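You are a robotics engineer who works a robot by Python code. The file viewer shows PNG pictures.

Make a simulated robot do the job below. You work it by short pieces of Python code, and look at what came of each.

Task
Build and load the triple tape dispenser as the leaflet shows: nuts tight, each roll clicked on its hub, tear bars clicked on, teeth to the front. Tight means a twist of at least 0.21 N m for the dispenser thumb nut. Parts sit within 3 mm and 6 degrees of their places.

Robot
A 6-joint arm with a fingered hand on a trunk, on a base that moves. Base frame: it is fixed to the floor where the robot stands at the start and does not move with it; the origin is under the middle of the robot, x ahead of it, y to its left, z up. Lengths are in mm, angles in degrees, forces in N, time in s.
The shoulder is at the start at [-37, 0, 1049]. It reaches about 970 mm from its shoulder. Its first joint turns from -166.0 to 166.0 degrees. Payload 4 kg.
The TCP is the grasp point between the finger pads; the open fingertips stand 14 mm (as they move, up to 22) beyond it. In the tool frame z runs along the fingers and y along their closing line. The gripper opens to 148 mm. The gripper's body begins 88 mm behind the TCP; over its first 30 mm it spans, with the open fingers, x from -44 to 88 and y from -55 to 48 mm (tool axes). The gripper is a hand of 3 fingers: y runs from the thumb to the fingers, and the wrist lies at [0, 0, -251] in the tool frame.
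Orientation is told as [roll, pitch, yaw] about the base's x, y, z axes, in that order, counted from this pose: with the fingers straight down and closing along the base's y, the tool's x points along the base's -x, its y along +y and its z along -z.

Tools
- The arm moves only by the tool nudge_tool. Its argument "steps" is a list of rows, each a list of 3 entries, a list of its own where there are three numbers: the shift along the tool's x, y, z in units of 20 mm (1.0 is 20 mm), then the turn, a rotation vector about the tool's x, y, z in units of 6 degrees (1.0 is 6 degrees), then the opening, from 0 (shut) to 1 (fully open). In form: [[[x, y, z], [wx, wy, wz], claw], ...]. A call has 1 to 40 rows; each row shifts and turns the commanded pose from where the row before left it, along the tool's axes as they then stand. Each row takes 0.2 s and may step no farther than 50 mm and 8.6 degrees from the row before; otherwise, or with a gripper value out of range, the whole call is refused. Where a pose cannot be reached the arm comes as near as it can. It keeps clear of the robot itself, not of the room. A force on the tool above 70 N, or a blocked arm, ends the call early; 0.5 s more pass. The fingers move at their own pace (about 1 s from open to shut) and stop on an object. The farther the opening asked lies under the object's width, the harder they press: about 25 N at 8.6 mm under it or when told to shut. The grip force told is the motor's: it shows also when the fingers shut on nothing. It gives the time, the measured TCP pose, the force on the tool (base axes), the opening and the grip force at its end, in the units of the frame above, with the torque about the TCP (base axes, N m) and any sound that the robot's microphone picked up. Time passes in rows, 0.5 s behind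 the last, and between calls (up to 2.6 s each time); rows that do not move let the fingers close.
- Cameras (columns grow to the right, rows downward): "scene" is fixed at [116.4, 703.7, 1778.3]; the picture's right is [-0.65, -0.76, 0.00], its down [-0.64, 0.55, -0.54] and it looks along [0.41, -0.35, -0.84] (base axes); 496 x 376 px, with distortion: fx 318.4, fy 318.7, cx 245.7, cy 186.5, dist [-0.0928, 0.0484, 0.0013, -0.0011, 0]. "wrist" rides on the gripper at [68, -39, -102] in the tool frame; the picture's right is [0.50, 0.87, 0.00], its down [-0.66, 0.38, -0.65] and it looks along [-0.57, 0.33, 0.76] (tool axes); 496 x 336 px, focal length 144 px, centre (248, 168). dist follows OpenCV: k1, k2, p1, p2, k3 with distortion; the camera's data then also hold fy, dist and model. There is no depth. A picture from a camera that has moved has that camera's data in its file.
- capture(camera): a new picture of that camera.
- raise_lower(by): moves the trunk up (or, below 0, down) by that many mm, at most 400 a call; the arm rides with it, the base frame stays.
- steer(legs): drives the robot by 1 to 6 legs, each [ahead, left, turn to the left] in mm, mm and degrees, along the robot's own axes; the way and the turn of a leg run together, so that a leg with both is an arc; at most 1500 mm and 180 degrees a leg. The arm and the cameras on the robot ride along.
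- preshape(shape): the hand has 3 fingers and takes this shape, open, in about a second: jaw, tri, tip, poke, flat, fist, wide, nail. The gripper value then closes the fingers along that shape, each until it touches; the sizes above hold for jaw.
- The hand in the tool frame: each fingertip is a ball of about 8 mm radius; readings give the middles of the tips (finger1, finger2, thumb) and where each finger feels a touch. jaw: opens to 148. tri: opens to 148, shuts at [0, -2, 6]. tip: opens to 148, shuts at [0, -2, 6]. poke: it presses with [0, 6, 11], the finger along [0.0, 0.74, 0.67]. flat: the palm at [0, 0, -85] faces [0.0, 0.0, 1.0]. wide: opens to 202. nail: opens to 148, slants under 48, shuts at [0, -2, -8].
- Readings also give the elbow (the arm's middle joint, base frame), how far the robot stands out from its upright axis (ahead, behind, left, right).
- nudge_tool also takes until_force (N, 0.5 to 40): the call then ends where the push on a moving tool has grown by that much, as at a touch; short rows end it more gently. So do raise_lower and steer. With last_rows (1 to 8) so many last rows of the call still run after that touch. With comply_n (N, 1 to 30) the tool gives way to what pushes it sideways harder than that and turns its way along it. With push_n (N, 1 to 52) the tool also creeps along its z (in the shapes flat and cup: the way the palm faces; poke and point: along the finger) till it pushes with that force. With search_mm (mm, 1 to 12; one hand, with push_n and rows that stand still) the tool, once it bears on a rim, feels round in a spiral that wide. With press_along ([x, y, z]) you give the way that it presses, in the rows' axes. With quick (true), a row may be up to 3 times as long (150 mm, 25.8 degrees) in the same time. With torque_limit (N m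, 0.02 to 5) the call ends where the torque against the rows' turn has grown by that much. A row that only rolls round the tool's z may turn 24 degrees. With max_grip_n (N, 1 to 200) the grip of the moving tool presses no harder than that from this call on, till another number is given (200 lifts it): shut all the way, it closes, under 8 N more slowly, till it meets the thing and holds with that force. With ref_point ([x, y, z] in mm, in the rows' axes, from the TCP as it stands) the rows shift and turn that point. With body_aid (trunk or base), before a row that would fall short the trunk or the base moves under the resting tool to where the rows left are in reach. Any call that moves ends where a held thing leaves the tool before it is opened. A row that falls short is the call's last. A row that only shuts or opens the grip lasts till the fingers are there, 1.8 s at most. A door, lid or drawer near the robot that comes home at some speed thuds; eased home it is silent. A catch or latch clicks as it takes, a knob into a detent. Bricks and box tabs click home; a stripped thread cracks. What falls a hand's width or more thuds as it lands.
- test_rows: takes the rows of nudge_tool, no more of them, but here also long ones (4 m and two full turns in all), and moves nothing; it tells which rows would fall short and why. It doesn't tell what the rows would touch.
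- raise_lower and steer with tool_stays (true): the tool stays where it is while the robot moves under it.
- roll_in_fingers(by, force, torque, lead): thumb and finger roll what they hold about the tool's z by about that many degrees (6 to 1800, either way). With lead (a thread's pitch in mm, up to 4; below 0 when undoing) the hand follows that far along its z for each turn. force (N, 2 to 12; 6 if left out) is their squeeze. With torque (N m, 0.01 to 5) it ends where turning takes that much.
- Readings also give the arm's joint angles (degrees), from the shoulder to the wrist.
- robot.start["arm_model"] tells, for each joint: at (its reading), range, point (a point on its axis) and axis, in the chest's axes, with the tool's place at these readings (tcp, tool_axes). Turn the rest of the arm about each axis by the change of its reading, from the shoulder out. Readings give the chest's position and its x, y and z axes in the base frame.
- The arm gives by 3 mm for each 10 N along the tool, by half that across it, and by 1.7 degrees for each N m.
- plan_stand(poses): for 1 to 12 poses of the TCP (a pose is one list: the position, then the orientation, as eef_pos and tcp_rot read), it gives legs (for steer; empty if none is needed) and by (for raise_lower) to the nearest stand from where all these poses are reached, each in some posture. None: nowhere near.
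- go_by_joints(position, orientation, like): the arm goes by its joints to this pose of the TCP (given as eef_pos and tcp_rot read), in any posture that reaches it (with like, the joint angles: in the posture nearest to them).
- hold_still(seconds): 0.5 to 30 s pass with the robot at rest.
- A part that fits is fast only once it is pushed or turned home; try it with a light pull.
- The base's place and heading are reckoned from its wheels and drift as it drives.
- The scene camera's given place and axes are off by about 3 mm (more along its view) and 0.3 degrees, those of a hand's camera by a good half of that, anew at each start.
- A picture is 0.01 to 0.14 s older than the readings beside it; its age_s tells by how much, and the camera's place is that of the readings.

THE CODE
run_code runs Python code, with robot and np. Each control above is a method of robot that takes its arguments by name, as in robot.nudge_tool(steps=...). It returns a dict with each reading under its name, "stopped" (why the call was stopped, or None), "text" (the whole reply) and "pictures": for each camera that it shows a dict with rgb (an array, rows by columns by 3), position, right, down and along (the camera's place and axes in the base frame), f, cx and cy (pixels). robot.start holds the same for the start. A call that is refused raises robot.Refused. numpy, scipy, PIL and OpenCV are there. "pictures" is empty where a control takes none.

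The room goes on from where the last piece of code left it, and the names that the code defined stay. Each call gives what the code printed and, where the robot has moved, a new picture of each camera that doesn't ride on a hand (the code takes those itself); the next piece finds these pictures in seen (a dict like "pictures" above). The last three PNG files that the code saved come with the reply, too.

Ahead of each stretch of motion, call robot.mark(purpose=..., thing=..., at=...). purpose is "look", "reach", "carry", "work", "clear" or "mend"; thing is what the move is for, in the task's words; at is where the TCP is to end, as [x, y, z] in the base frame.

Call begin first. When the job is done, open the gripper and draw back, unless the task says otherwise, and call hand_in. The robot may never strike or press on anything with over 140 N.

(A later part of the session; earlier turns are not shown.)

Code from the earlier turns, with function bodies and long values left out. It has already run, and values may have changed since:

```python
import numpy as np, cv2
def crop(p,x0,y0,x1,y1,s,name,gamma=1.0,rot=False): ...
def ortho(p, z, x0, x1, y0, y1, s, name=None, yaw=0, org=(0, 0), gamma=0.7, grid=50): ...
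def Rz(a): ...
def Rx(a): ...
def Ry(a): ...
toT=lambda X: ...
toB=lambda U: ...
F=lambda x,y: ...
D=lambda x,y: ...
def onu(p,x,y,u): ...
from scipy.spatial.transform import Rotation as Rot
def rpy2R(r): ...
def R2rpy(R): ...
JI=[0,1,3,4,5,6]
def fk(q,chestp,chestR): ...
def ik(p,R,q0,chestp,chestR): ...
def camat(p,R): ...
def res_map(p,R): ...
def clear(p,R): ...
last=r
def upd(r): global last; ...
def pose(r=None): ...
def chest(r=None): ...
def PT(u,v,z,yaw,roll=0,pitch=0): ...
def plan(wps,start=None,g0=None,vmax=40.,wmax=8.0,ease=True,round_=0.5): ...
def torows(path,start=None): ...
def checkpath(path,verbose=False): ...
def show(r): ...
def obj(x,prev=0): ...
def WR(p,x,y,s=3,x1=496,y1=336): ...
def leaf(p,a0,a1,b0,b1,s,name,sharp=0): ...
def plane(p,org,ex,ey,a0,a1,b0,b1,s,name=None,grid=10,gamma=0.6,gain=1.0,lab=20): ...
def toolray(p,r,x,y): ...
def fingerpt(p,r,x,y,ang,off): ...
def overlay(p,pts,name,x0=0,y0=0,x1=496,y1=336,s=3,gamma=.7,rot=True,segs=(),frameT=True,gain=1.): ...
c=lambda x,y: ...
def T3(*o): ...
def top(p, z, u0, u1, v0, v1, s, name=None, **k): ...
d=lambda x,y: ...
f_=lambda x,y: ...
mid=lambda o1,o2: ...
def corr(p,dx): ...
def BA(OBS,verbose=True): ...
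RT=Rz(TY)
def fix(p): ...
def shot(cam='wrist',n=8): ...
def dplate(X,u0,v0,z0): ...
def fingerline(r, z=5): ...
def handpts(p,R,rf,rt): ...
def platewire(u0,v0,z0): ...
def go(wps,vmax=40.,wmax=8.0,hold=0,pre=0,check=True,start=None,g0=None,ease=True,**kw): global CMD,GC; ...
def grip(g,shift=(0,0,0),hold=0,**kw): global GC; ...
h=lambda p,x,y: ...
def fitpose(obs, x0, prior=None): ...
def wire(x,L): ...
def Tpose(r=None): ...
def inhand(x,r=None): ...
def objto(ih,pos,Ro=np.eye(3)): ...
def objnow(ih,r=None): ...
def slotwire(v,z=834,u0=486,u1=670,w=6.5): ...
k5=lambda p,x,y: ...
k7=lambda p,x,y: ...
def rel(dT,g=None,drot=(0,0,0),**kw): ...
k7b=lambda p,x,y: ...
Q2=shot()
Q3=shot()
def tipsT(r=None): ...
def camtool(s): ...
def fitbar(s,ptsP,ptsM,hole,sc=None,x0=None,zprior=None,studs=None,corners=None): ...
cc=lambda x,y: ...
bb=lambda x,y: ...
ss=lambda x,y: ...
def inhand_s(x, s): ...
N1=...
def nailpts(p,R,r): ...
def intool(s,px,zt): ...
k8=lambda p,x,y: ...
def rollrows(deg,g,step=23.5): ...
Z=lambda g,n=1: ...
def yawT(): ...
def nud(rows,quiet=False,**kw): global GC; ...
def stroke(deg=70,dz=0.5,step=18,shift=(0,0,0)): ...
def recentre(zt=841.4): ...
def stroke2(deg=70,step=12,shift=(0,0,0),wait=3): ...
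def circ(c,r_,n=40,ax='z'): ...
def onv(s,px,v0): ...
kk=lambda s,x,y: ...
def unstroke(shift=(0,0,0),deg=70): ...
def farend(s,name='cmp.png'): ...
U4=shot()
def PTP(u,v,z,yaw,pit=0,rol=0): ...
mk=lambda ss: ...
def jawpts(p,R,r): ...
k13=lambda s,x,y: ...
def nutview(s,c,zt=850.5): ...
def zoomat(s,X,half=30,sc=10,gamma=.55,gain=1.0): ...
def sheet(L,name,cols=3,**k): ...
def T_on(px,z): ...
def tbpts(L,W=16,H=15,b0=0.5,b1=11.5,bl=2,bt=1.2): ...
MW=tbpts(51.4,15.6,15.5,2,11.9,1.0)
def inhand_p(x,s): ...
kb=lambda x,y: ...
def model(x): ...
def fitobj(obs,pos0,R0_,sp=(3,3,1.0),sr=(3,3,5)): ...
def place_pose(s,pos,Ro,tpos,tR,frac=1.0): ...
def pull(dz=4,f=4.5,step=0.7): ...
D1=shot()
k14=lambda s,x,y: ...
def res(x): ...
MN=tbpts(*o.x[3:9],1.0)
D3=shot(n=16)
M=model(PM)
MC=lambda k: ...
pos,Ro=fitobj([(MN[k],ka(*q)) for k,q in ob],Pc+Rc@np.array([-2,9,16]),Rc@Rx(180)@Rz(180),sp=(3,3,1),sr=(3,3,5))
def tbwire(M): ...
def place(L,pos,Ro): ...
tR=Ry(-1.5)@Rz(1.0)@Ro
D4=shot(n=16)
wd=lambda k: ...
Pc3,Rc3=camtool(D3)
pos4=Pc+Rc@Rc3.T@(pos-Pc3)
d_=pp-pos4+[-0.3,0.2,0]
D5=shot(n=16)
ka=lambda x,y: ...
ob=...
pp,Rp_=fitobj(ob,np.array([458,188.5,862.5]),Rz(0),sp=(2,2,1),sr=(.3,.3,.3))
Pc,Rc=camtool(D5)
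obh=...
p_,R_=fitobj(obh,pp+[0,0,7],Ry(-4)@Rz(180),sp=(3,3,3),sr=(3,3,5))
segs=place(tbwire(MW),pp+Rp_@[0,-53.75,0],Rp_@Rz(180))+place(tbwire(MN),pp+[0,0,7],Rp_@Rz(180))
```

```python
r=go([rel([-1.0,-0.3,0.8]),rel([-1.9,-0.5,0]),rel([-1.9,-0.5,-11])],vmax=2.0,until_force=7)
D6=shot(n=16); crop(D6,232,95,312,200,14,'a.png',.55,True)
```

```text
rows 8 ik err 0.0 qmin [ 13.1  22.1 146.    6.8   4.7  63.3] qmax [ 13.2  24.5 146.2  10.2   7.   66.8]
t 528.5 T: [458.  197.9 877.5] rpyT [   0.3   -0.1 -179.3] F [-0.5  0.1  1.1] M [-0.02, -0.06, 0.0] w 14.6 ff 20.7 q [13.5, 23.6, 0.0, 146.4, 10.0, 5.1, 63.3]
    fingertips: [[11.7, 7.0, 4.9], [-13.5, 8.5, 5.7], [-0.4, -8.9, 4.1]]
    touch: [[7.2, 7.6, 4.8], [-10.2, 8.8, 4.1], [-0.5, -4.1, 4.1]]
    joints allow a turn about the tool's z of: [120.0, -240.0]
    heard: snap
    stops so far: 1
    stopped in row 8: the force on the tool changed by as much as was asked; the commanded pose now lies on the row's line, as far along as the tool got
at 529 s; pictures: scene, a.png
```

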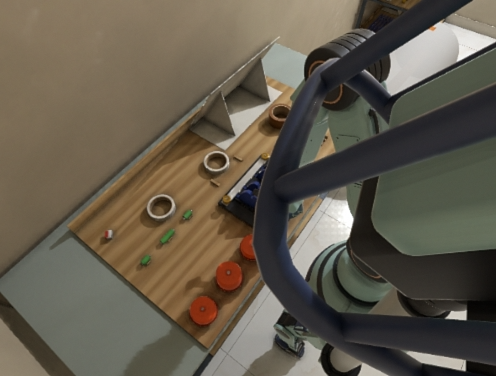

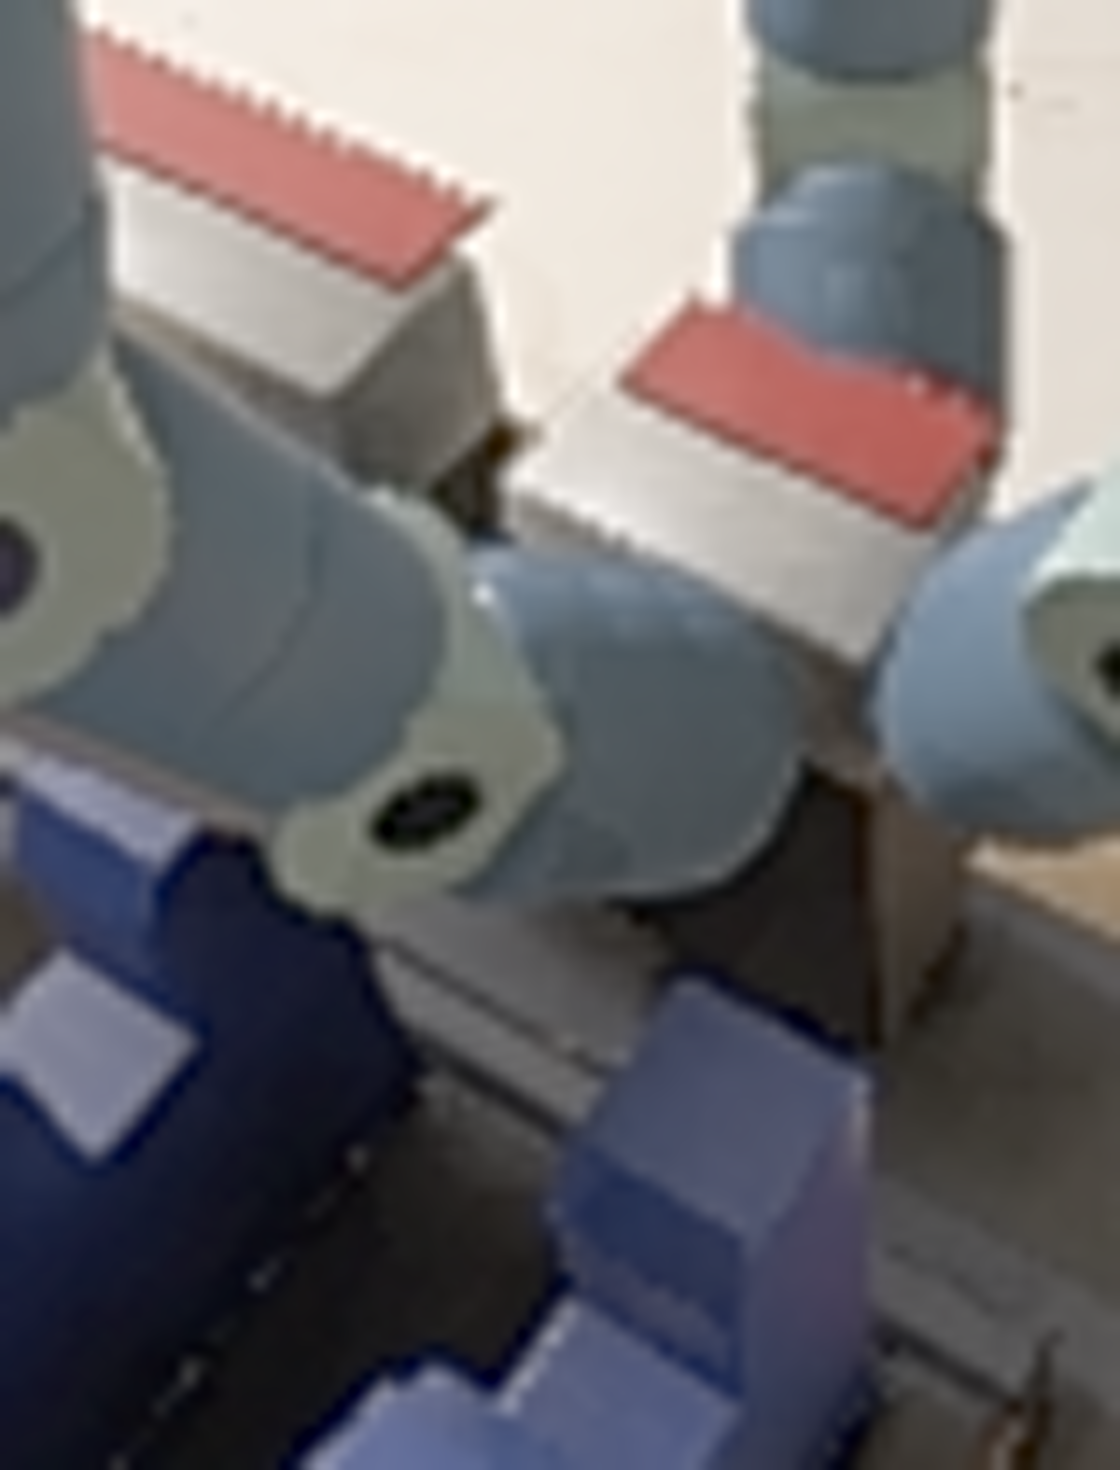

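```python
robot.mark(purpose='work',thing='narrow tear bar on the left post: light pull to check the click',at=toB(Tpose()[0]).tolist())
r=pull(4.2,4.0)
assert r['stopped']
robot.mark(purpose='clear',thing='narrow tear bar on the left post',at=toB([460,199,905]).tolist())
r=grip(27/148,hold=1)
D7=shot(); crop(D7,232,95,312,200,14,'a.png',.55,True)
def tiltR(yaw,th,az):
    a_=np.radians(az); return RT@Rot.from_rotvec(-np.radians(th)*np.array([-np.sin(a_),np.cos(a_),0])).as_matrix()@rpy2R([0,0,yaw])
```

```text
t 529.7 T: [458.2 198.1 877.8] rpyT [   0.3   -0.1 -179.3] F [-1.6 -0.  -0.9] M [0.0, -0.07, 0.0] w 14.0 ff 19.8 q [13.4, 23.6, 0.0, 146.4, 9.9, 5.1, 63.5]
    fingertips: [[12.1, 7.7, 5.4], [-14.2, 9.7, 4.2], [-0.4, -8.9, 4.1]]
    touch: [[8.2, 7.1, 5.2], [-9.8, 9.0, 4.0], [0.1, -3.9, 4.1]]
    joints allow a turn about the tool's z of: [120.0, -240.0]
    stops so far: 1
    stopped in row 3: the force on the tool changed by as much as was asked; the commanded pose now lies on the row's line, as far along as the tool got
t 530.8 T: [458.3 198.1 878. ] rpyT [   0.3   -0.2 -179.2] F [ 0.4 -0.6  0.3] M [-0.05, 0.02, 0.0] w 27.3 ff 0.1 q [13.4, 23.5, 0.0, 146.3, 9.2, 5.3, 64.1]
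    mean force: [-0.7, -0.3, -0.28]
    fingertips: [[18.2, 11.2, 5.4], [-19.8, 11.7, 5.7], [-0.4, -21.0, 5.9]]
    joints allow a turn about the tool's z of: [120.0, -240.0]
    stops so far: 1
at 531 s; pictures: scene, a.png
```

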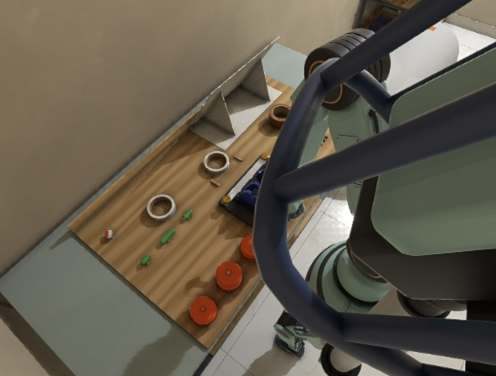

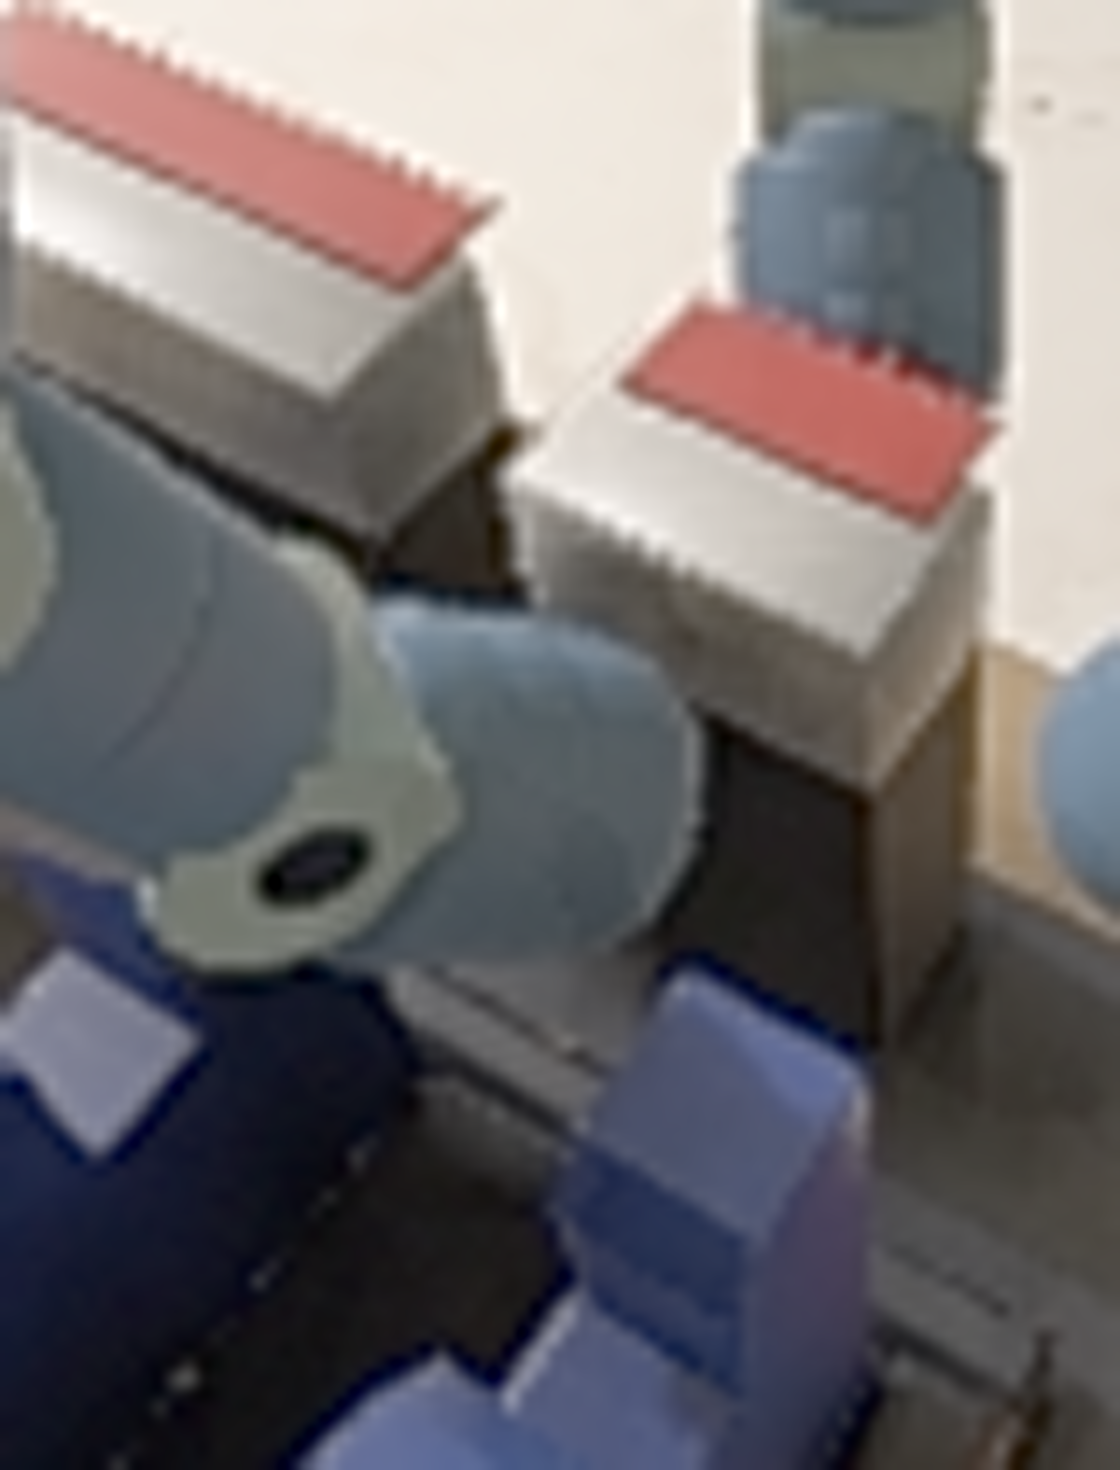

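```python
robot.mark(purpose='reach',thing='second narrow tear bar',at=toB([890,580.5,827.5]).tolist())
r=go([PTP(457.5,198,884,-179.3)+(32/148,),PTP(462,201,912,-178,1)+(34/148,),PTP(520,262,945,-170)+(36/148,),(toB([780,500,925]),tiltR(-145,6,23),38/148),(toB([878,574,875]),tiltR(-136,11,23)),(toB([888,579.5,853]),tiltR(-135,11.3,23))],vmax=44,hold=1)
E1=shot(); crop(E1,200,100,300,180,14,'w.png',.8,True)
```

```text
rows 16 ik err 0.0 qmin [-25.9  13.8  29.   -2.8  11.1  67.5] qmax [ 13.3  76.2 145.9   5.3  58.8  82.6]
t 534.6 T: [889.2 579.4 854.6] rpyT [   4.3   10.6 -134.9] F [ 0.2 -0.4 -0.6] M [0.01, -0.02, 0.01] w 37.6 ff 0.1 q [-25.8, 75.6, 0.0, 29.9, -2.6, 58.4, 69.2]
    fingertips: [[23.2, 12.5, 6.0], [-22.9, 13.4, 6.3], [0.0, -26.9, 5.6]]
    joints allow a turn about the tool's z of: [100.0, -240.0]
    stops so far: 1
at 535 s; pictures: scene, w.png
```

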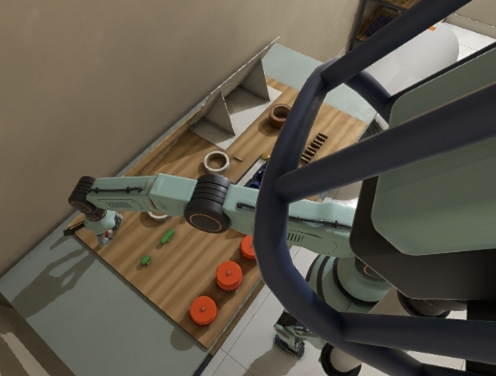

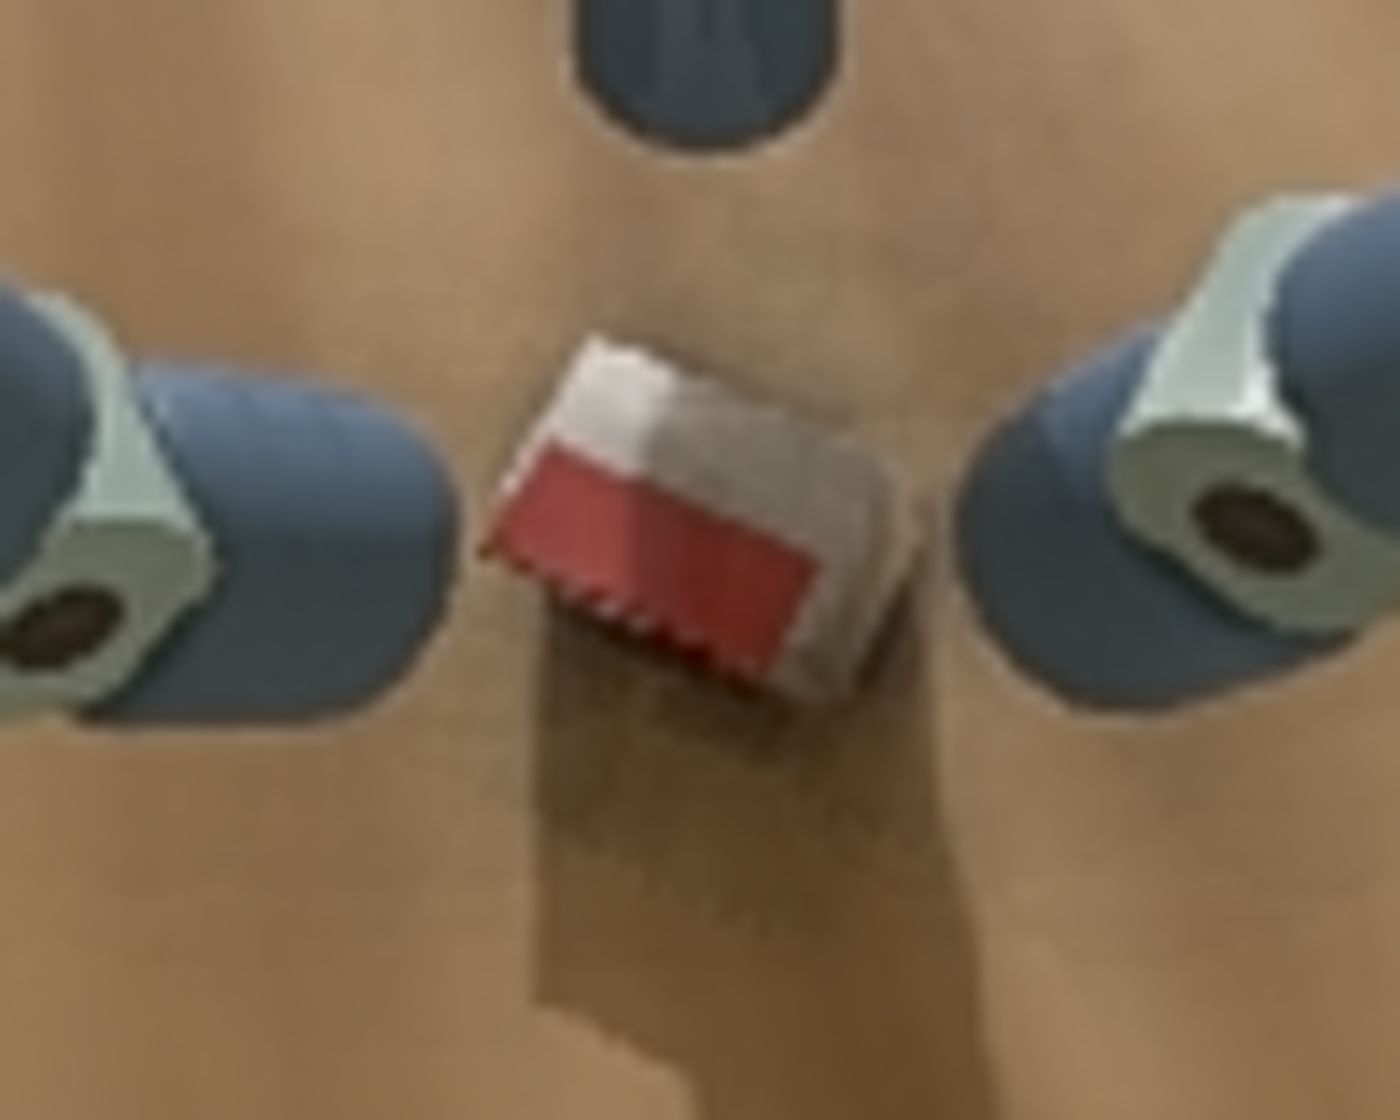

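```python
ob=[('Tb-',(595,335)),('Tb+',(885,460)),('Rb-',(550,438)),('Rb+',(820,558)),('Rf+',(768,685)),('Rf-',(478,552)),('Bb+',(925,535)),('Bf+',(825,715))]
pos,Ro=fitobj([(MN[k],k14(E1,*q)) for k,q in ob],np.array([893,578,809.3]),Rz(45),sp=(6,6,.6),sr=(.3,.3,8))
Pc,Rc=camtool(E1); print(Pc); a_=Rot.from_matrix(Ro).as_euler('xyz',degrees=True)[2]
Rg=tiltR(a_-180,11,23); RgT=RT.T@Rg
ctr=pos+Ro@np.array([0,5.5,0])+(Tpose()[0]-Pc)*.6; ctr[2]=809+13.0
tcp=ctr-RgT@np.array([0,0,5.5]); print(tcp)
cp,cR=chest(); print(ik(toB(tcp),Rg,np.array(last['joint angles'])[JI],cp,cR))
print([ (tcp+RgT@np.array([22*np.cos(np.radians(a)),22*np.sin(np.radians(a)),5.7])).round(1).tolist() for a in (30,150,270)])
```

```text
pos [895.1 576.1 809.6] rpy [ 0.   0.1 46.7] sd [0.1 0.3 0.5 0.3 0.3 0.5] rms 0.35
[889.9 579.3 855.3]
[889.7 579.6 827.4]
(array([-25.7,  81.8,  21.6,  -2.5,  61. ,  67.2]), np.float64(3.447389408667254e-13))
[[911.4, 586.2, 826.0], [885.8, 558.7, 819.3], [874.8, 595.2, 820.1]]
at 535 s; pictures: none, as the robot has not moved
```

```python
r=go([(toB(tcp+[-1,-.4,10]),Rg,36/148),(toB(tcp+[0,0,2]),Rg,32/148),(toB(tcp+[0,0,-.4]),Rg,27/148)],vmax=9)
r=grip(0,hold=5,max_grip_n=18)
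E2=shot(); crop(E2,200,100,300,190,14,'w.png',.8,True)
```

```text
rows 5 ik err 0.0 qmin [-25.8  76.8  21.5  -2.6  59.1  67.2] qmax [-25.7  81.9  28.1  -2.5  61.   68.9]
t 536.0 T: [891.3 578.9 825.7] rpyT [   4.3   10.3 -132.7] F [ 1.  -0.   1.1] M [0.02, 0.01, -0.01] w 28.4 ff 7.1 q [-25.6, 80.7, 0.0, 24.0, -2.1, 59.6, 66.7]
    fingertips: [[15.9, 6.6, 4.3], [-16.0, 8.1, 3.4], [-0.1, -15.8, 3.0]]
    touch: [[10.4, 7.0, 3.5], [-10.5, 8.1, 4.2], [0.3, -10.1, 3.9]]
    joints allow a turn about the tool's z of: [100.0, -240.0]
    stops so far: 1
t 537.3 T: [891.4 579.1 825.9] rpyT [   4.3   10.3 -132.7] F [ 0.2  0.7 -0.3] M [-0.01, -0.01, -0.02] w 24.4 ff 18.4 q [-25.6, 80.6, 0.0, 24.1, -2.1, 59.6, 66.7]
    mean force: [0.09, -0.16, 0.29]
    fingertips: [[13.1, 4.6, 2.4], [-14.2, 5.4, 2.2], [-0.3, -11.5, 2.4]]
    touch: [[8.1, 6.3, 2.6], [-9.0, 5.7, 1.9], [0.0, -6.7, 1.3]]
    joints allow a turn about the tool's z of: [100.0, -240.0]
    stops so far: 1
at 537 s; pictures: scene, w.png
```

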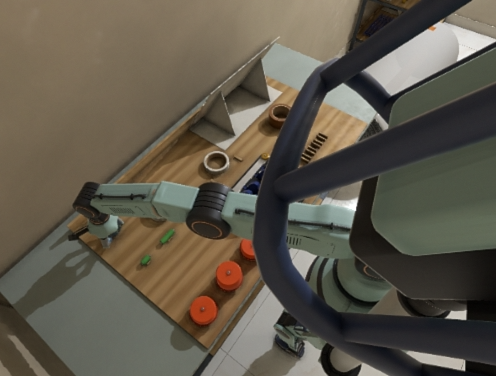

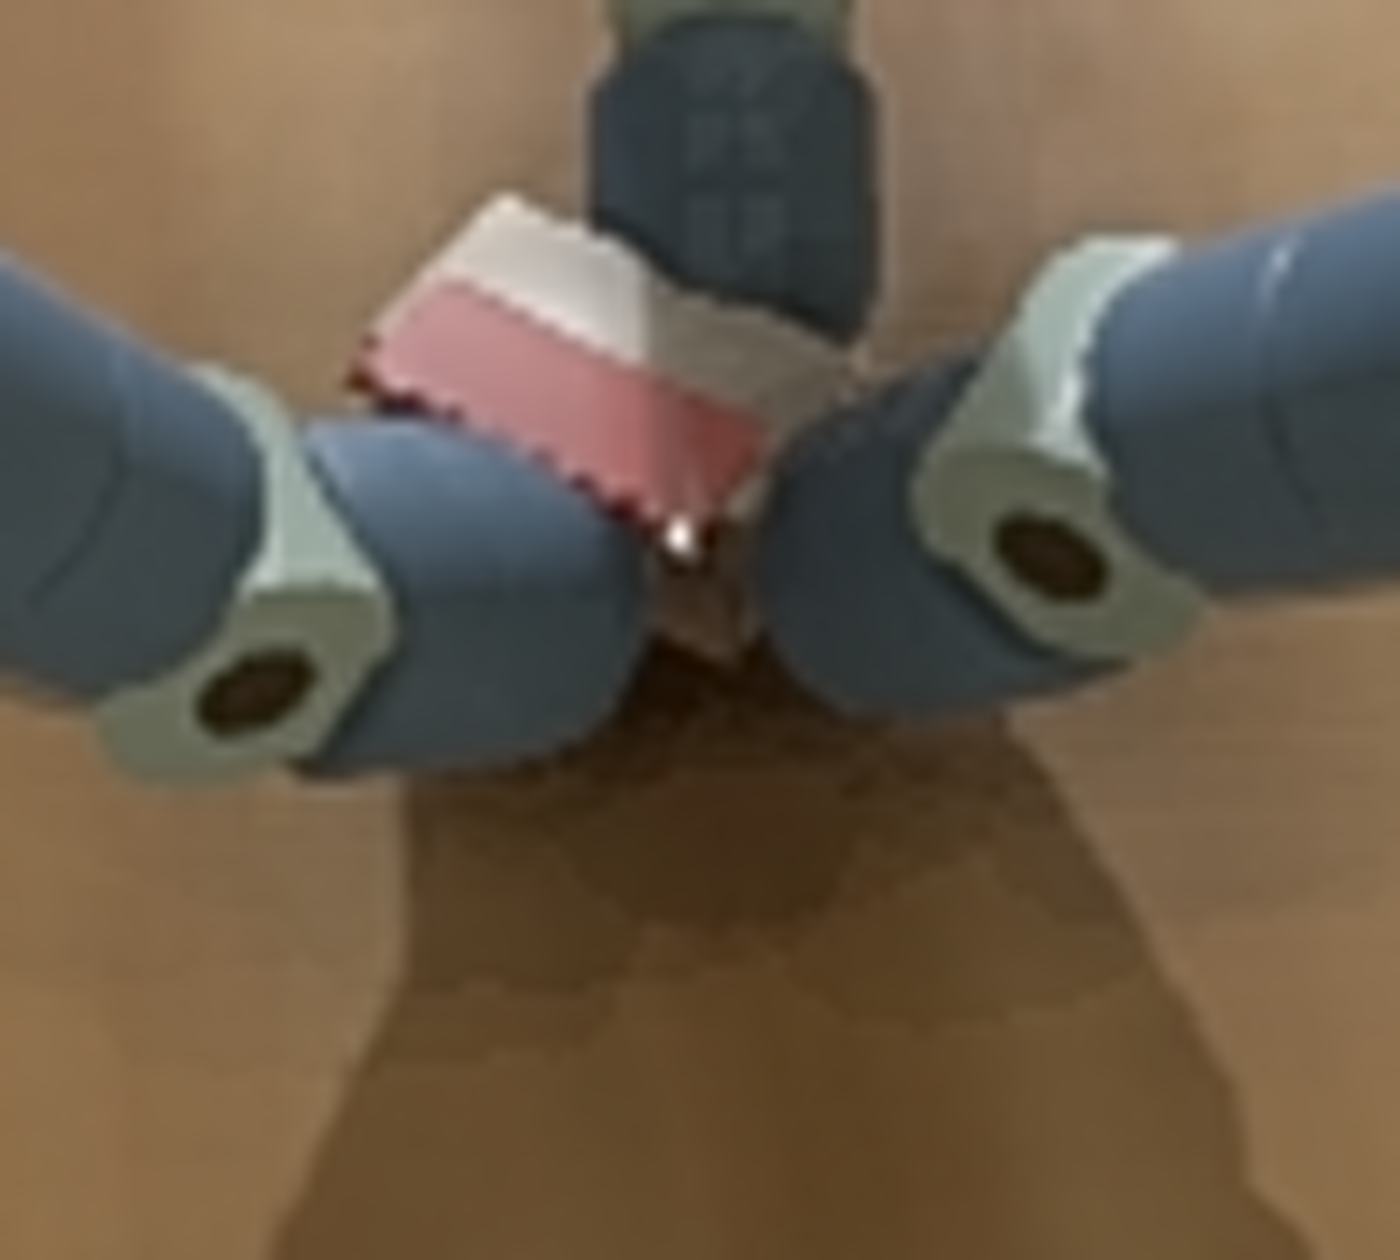

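```python
k14b=lambda s,x,y: WR(s,x,y,14,300,190)
ob=[('Tb-',(510,192)),('Tb+',(868,358)),('Rb-',(448,278)),('Rb+',(772,425)),('Rf+',(685,555)),('Rf-',(345,385)),('Bf+',(730,665)),('Tf-',(375,335))]
Pc,Rc=camtool(E2)
pos,Ro=fitobj([(MN[k],k14b(E2,*q)) for k,q in ob],np.array([897,574,811.]),Rz(46),sp=(5,5,2),sr=(8,8,8))
IH=(Rc.T@(pos-Pc),Rc.T@Ro); print(IH[0],Rot.from_matrix(IH[1]).as_euler('xyz',degrees=True))
hv=objto(IH,[457.5,79.5,888],Rz(180)); print(toT(hv[0]),R2rpy(RT.T@hv[1]))
cp,cR=chest()
for z_ in (888,862): print(ik(*objto(IH,[457.5,79.5,z_],Rz(180)),np.array([35,25,135,15,15,-140.]),cp,cR))
```

```text
pos [896.2 574.7 815.9] rpy [ -5.9 -13.   47.6] sd [0.3 0.6 0.7 0.9 0.9 0.6] rms 0.36
[-0.6  7.2 11.4] [178.3   2.8  -0.1]
[456.3  72.7 899.5] [-1.7 -2.8 -0. ]
(array([  35. ,   22.5,  139.2,   17.3,   11.3, -144.2]), np.float64(2.7059942321769366e-13))
(array([  34.8,   27.2,  138.9,   27.5,    7.2, -154.3]), np.float64(1.9765521882891318e-13))
at 537 s; pictures: none, as the robot has not moved
```

```python
robot.mark(purpose='carry',thing='second narrow tear bar onto the right post',at=toB([457,73,874]).tolist())
r=go([(toB([884,575,850]),tiltR(-131,10,23)),(toB([800,500,915]),tiltR(-108,4,23)),PTP(600,270,950,-55),PTP(485,110,938,-12),PTP(460,76,915,-1,-1),PTP(457.5,73,900,0,-1.5,-0.8)],vmax=42,wmax=8.2,hold=1)
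E3=shot(n=16); crop(E3,200,100,320,200,12,'w.png',.5,True)
```

```text
rows 19 ik err 0.0 qmin [ -25.7   16.6   27.9   -2.5   13.7 -140.4] qmax [ 34.8  77.  137.9  13.6  60.3  65. ]
t 541.8 T: [456.   73.6 904.1] rpyT [-1.  -1.4 -0.1] F [-0.1 -0.8 -0.2] M [0.01, 0.01, 0.01] w 22.5 ff 18.3 q [35.0, 22.1, 0.0, 138.4, 12.8, 13.8, -139.7]
    fingertips: [[11.6, 5.2, 2.8], [-13.1, 6.3, 2.6], [-0.1, -10.7, 2.4]]
    touch: [[8.2, 6.3, 2.9], [-8.1, 6.3, 2.8], [0.0, -5.9, 2.4]]
    joints allow a turn about the tool's z of: [310.0, -30.0]
    stops so far: 1
at 542 s; pictures: scene, w.png
```

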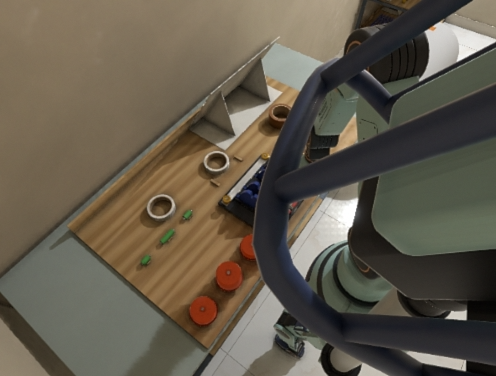

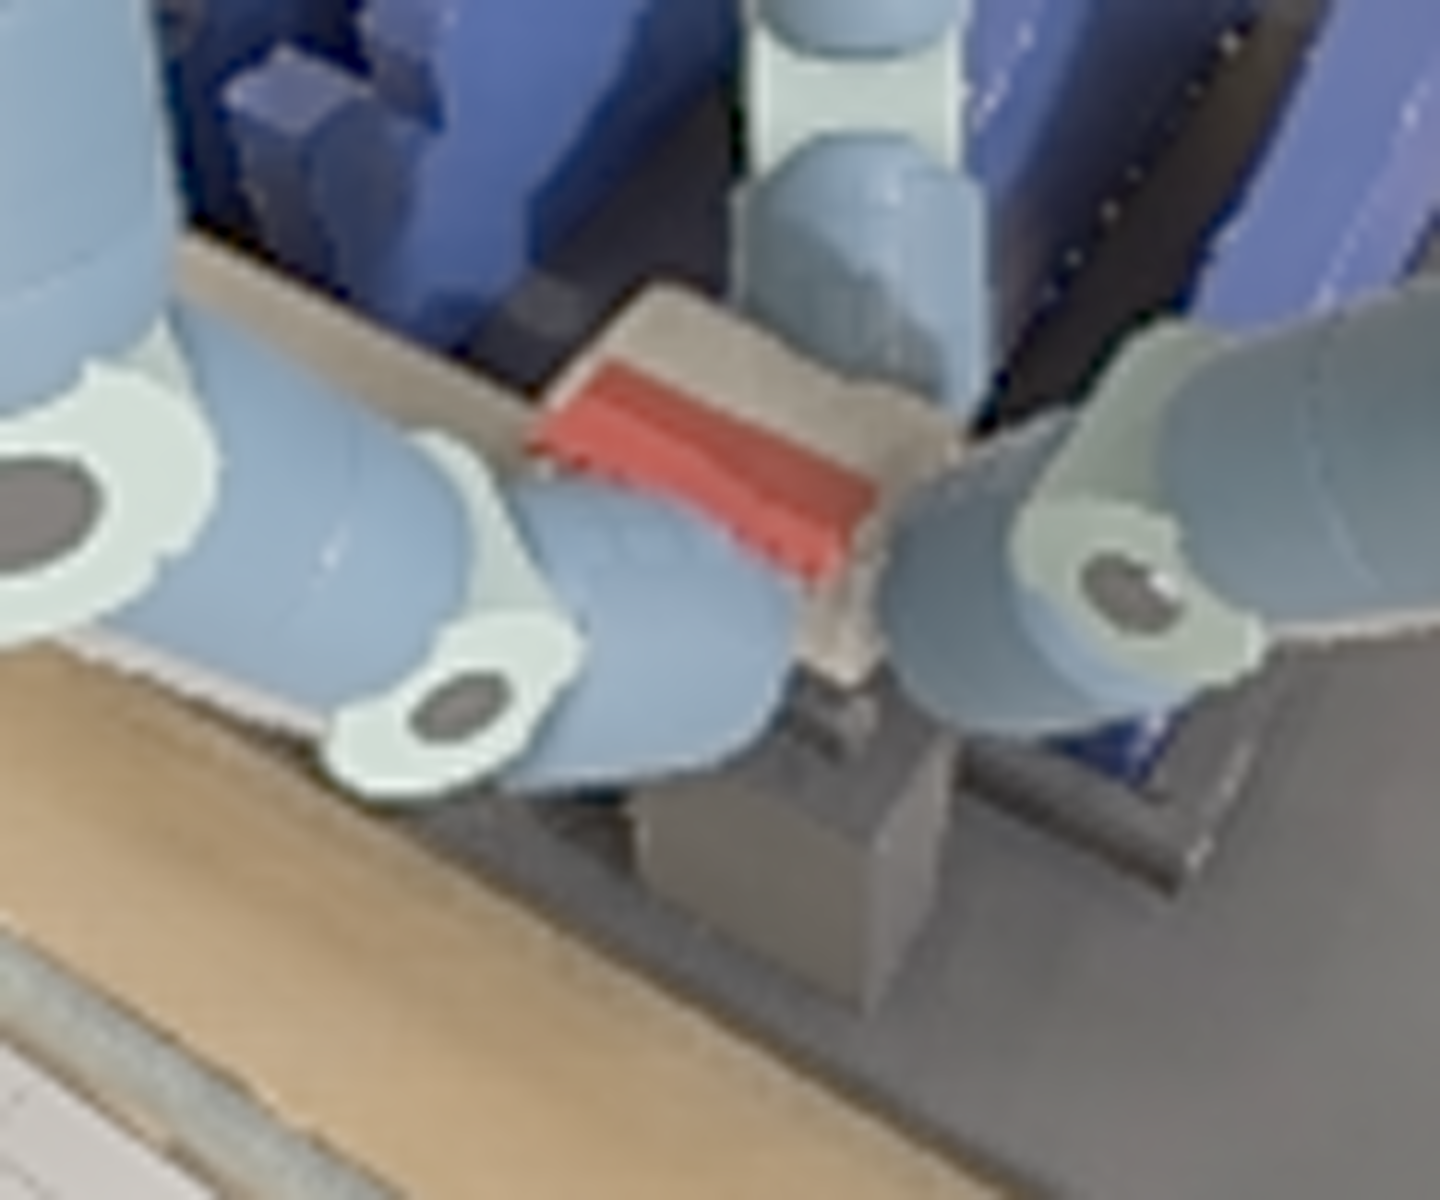

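```python
ka=lambda x,y: WR(E3,x,y,12,320,200)
MCr=lambda k: np.array(M[k])-[457.45,80.35,862.6]
ob=[(MCr(k),ka(*q)) for k,q in [('Rfr',(870,845)),('Rbr',(950,735)),('RfrB',(865,1015)),('RflB',(655,885)),('P3fl',(222,92)),('P3fr',(300,130)),('P3br',(368,85)),('P3bl',(295,48))]]
Pc,Rc=camtool(E3); print(Pc)
pp,Rp_=fitobj(ob,np.array([457.5,79.5,862.5]),Rz(0),sp=(2,2,1),sr=(.3,.3,.3))
obh=[(MN[k],ka(*q)) for k,q in [('Tb-',(662,283)),('Tb+',(968,438)),('Rb-',(610,357)),('Rb+',(882,492)),('Rf+',(818,587)),('Rf-',(522,445)),('Bf+',(848,688))]]
for zt in (9,10,11,12,13):
    p_,R_=fitobj(obh,Pc+Rc@np.array([0,7.5,zt]),Rc@IH[1],sp=(3,3,.1),sr=(3,3,5)); ih=Rc.T@(p_-Pc); c_=Rc.T@(p_+R_@[0,0,9]-Pc); e_=Rc.T@(p_+R_@[0,13.7,9]-Pc); print(zt,ih,c_,e_,'off',p_-pp)
```

```text
[454.6  72.6 903.8]
pos [456.   78.2 864.2] rpy [ 0.2 -0.3  0.1] sd [0.3 0.2 0.5 0.2 0.3 0.2] rms 0.33
pos [452.7  79.7 894.6] rpy [  -1.5   -4.2 -179.4] sd [0.3 0.2 0.1 0.8 0.9 0.6] rms 0.34
9 [2.2 7.3 9. ] [1.3 6.9 0. ] [ 1.2 -6.8  0.6] off [-3.3  1.5 30.4]
pos [453.4  80.2 893.7] rpy [  -1.8   -4.  -179.3] sd [0.3 0.2 0.1 0.8 0.9 0.6] rms 0.29
10 [ 1.5  7.8 10. ] [0.7 7.3 1. ] [ 0.5 -6.3  1.7] off [-2.6  2.  29.4]
pos [454.   80.7 892.7] rpy [  -2.1   -3.9 -179.2] sd [0.3 0.2 0.1 0.8 0.9 0.6] rms 0.27
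11 [ 0.9  8.3 11. ] [0.1 7.8 2. ] [-0.1 -5.9  2.8] off [-1.9  2.5 28.5]
pos [454.7  81.2 891.7] rpy [  -2.3   -3.7 -179.1] sd [0.3 0.2 0.1 0.8 0.9 0.6] rms 0.27
12 [ 0.2  8.8 12. ] [-0.6  8.3  3. ] [-0.8 -5.4  3.8] off [-1.2  3.  27.5]
pos [455.4  81.7 890.7] rpy [  -2.6   -3.5 -178.9] sd [0.3 0.2 0.1 0.8 0.9 0.6] rms 0.31
13 [-0.4  9.3 12.9] [-1.2  8.7  4. ] [-1.4 -4.9  4.9] off [-0.6  3.4 26.5]
at 542 s; pictures: none, as the robot has not moved
```

```python
pos,Ro=fitobj(obh,Pc+Rc@np.array([0,7.5,11.2]),Rc@IH[1],sp=(3,3,.1),sr=(3,3,5))
w1=place_pose(E3,pos,Ro,pp+[-0.2,0,12],Rz(180),0.4)
r=go([w1],vmax=4,wmax=1,hold=1)
E4=shot(n=16); crop(E4,200,100,320,200,12,'w.png',.5,True)
```

```text
pos [454.2  80.8 892.5] rpy [  -2.1   -3.8 -179.2] sd [0.3 0.2 0.1 0.8 0.9 0.6] rms 0.27
rows 6 ik err 0.0 qmin [  34.7   22.3  138.3   12.9    9.2 -147.2] qmax [  35.    24.6  139.    20.6   13.6 -139.5]
t 543.7 T: [457.7  71.8 887.6] rpyT [-1.7 -3.3 -0.3] F [ 0.6 -0.5  0.4] M [-0.0, -0.01, -0.01] w 22.3 ff 18.1 q [35.4, 24.6, 0.0, 139.4, 23.7, 8.8, -150.8]
    fingertips: [[11.6, 5.2, 2.8], [-12.7, 7.1, 3.0], [-0.1, -10.7, 2.4]]
    touch: [[6.9, 5.4, 2.6], [-9.3, 5.8, 2.8], [-0.1, -5.2, 2.2]]
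    joints allow a turn about the tool's z of: [320.0, -20.0]
    stops so far: 1
at 544 s; pictures: scene, w.png
```

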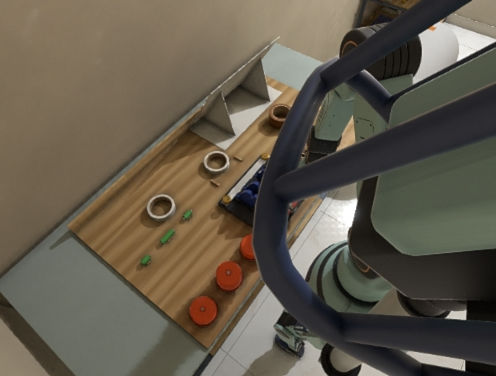

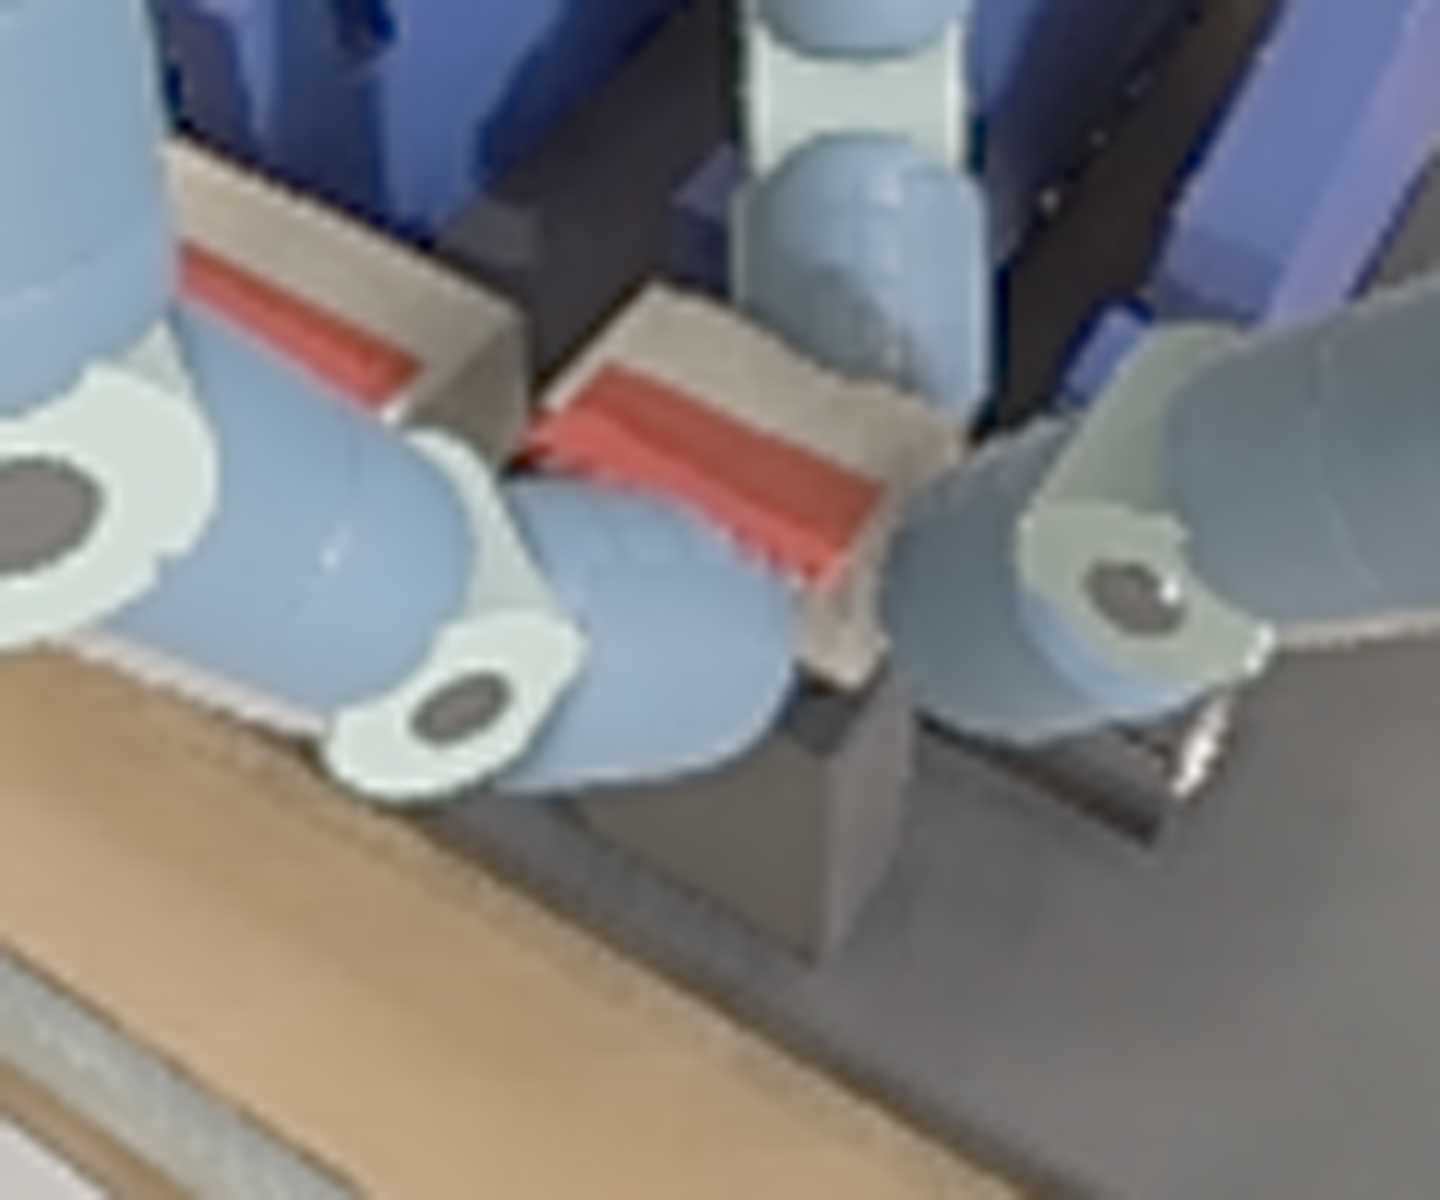

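```python
ka=lambda x,y: WR(E4,x,y,12,320,200)
wd=lambda k: np.array([0,53.55,0])+Rz(180)@np.array(MW[k])
ob=[(MCr(k),ka(*q)) for k,q in [('Rfr',(830,757)),('RfrB',(820,968)),('RflB',(590,835))]]+[(wd(k),ka(*q)) for k,q in [('Tb+',(522,308)),('Rb+',(428,368)),('Bb+',(530,432))]]+[(np.array([486.6,107.2,876])-[457.45,80.35,862.6],ka(678,198))]
pp,Rp_=fitobj(ob,np.array([457,79.,863.5]),Rz(0),sp=(2,2,1),sr=(.3,.3,.3))
Pc3,Rc3=camtool(E3); Pc,Rc=camtool(E4); pos4=Pc+Rc@Rc3.T@(pos-Pc3); print(pos4,Pc)
d_=pp-pos4; print(d_)
```

```text
pos [455.9  76.9 865.2] rpy [-0.   0.1 -0.3] sd [0.3 0.3 0.5 0.2 0.2 0.2] rms 0.29
[456.8  77.1 876. ] [456.8  69.  887.4]
[ -0.8  -0.2 -10.8]
at 544 s; pictures: none, as the robot has not moved
```

```python
r=go([rel([-0.7,0,-2.5]),rel([-0.7,0,-16])],vmax=2.5,until_force=7)
E5=shot(); crop(E5,200,100,320,200,12,'w.png',.5,True)
```

```text
rows 8 ik err 0.0 qmin [  35.    24.9  139.    24.2    6.6 -159.8] qmax [  35.1   27.6  139.2   33.     8.8 -151. ]
t 545.7 T: [456.2  71.3 876.2] rpyT [-1.7 -3.3 -0.3] F [0.8 0.6 2.5] M [-0.02, -0.01, 0.0] w 22.8 ff 18.2 q [35.3, 26.7, 0.0, 139.3, 30.0, 7.0, -157.1]
    fingertips: [[11.6, 5.2, 2.8], [-12.7, 7.1, 3.0], [0.0, -12.0, 2.1]]
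    touch: [[8.1, 5.5, 3.8], [-8.7, 5.6, 3.1], [0.4, -5.8, 2.0]]
    joints allow a turn about the tool's z of: [330.0, -20.0]
    heard: snap
    stops so far: 1
    stopped in row 8: the force on the tool changed by as much as was asked; the commanded pose now lies on the row's line, as far along as the tool got
at 546 s; pictures: scene, w.png
```

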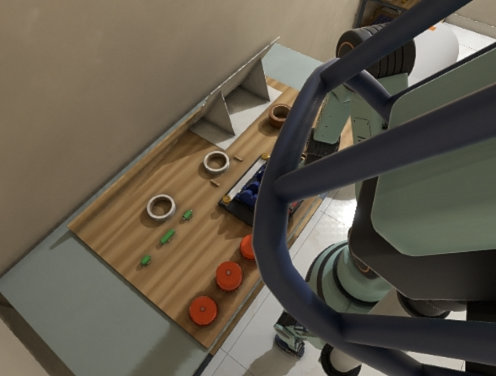

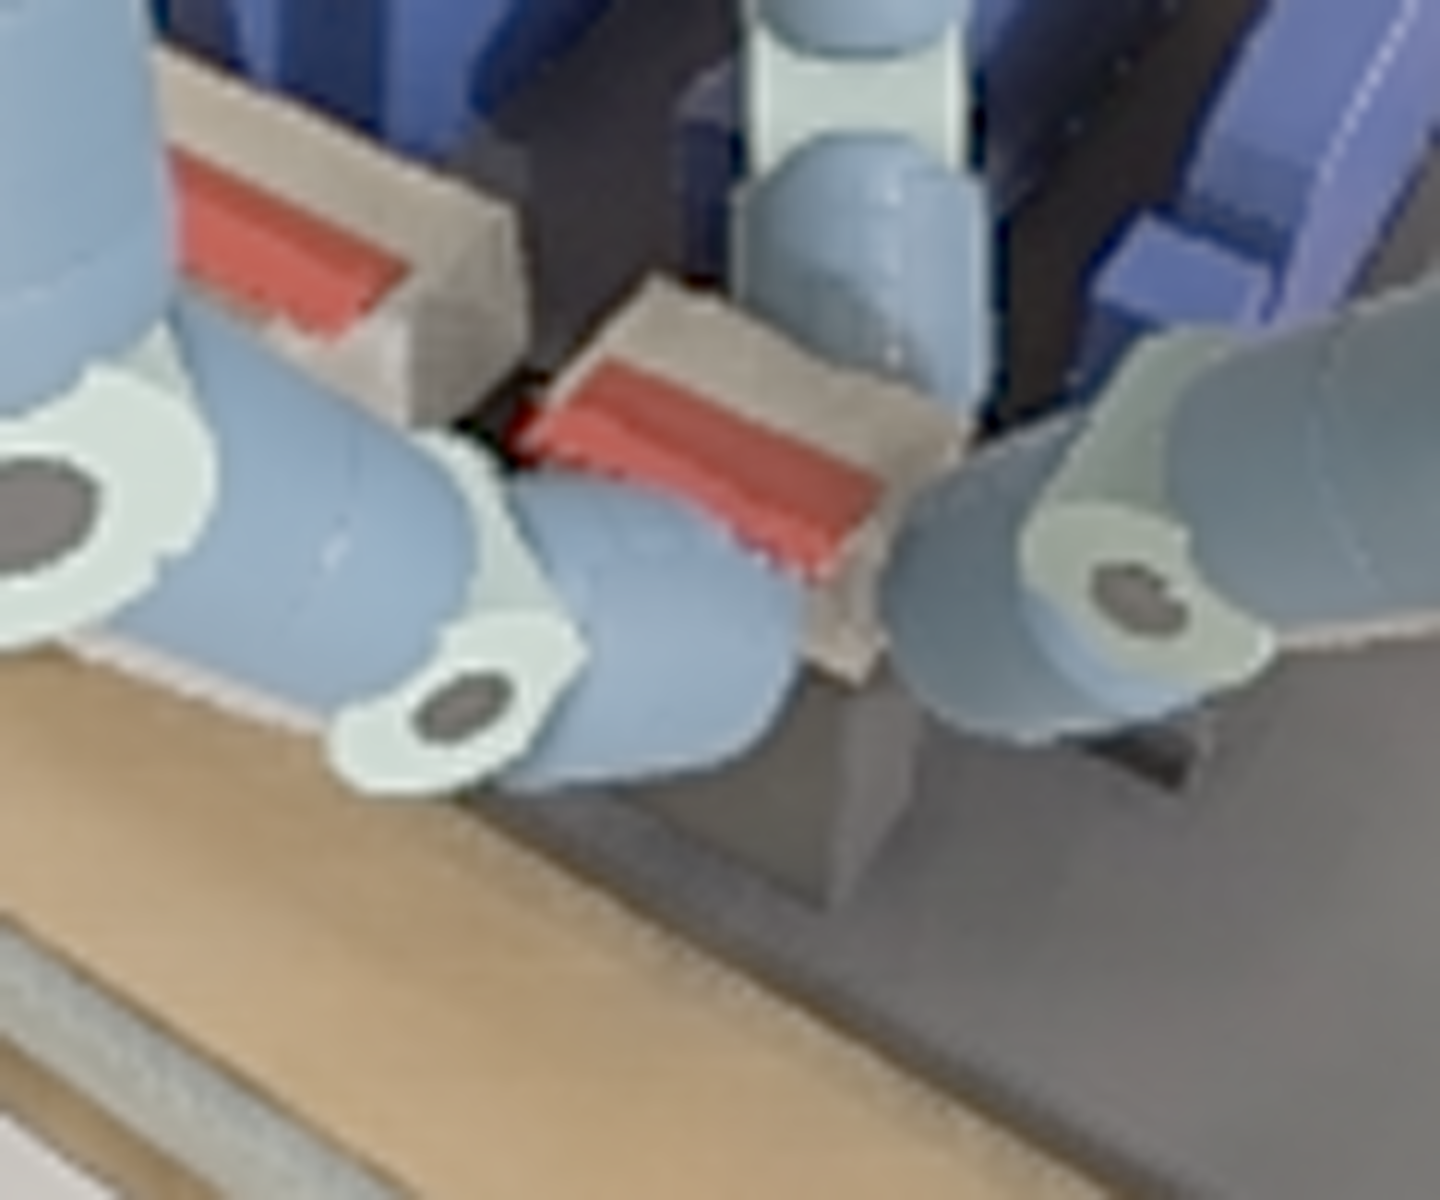

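```python
robot.mark(purpose='work',thing='narrow tear bar on the right post: light pull to check the click',at=toB(Tpose()[0]).tolist())
r=pull(4.2,4.5)
assert r['stopped']
robot.mark(purpose='clear',thing='narrow tear bar on the right post',at=toB([458,72,905]).tolist())
r=grip(31/148,hold=1)
E6=shot(); crop(E6,200,100,320,200,12,'w.png',.5,True)
pkR=sheet([(U4,(733,364,820)),(D1,(733,364,820)),(Q3,(733,364,820)),(N1,(733,565,820)),(N1,(733,465,820)),(Q2,(733,367,820))],'b.png',half=40,sc=8,gamma=.7)
```

```text
t 547.2 T: [456.   73.1 876.8] rpyT [-1.7 -3.2 -0.3] F [-0.3  0.4 -1. ] M [-0.02, 0.04, -0.01] w 22.0 ff 17.5 q [35.2, 26.6, 0.0, 139.3, 29.1, 7.1, -156.1]
    fingertips: [[11.6, 5.2, 2.8], [-12.7, 7.1, 3.0], [-0.5, -12.0, 3.3]]
    touch: [[7.6, 6.9, 4.5], [-8.9, 6.1, 2.5], [0.2, -6.4, 3.0]]
    joints allow a turn about the tool's z of: [330.0, -20.0]
    stops so far: 1
    stopped in row 5: the force on the tool changed by as much as was asked; the commanded pose now lies on the row's line, as far along as the tool got
t 548.7 T: [456.   73.1 877.1] rpyT [-1.7 -3.3 -0.3] F [-0.5 -0.6 -1.4] M [0.0, 0.02, -0.01] w 31.3 ff 0.1 q [35.2, 26.5, 0.0, 139.3, 29.2, 7.2, -156.2]
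    mean force: [-0.02, 0.0, -0.27]
    fingertips: [[18.9, 11.2, 6.0], [-20.0, 11.1, 5.5], [0.0, -21.6, 5.0]]
    joints allow a turn about the tool's z of: [330.0, -20.0]
    stops so far: 1
at 549 s; pictures: scene, w.png, b.png
```

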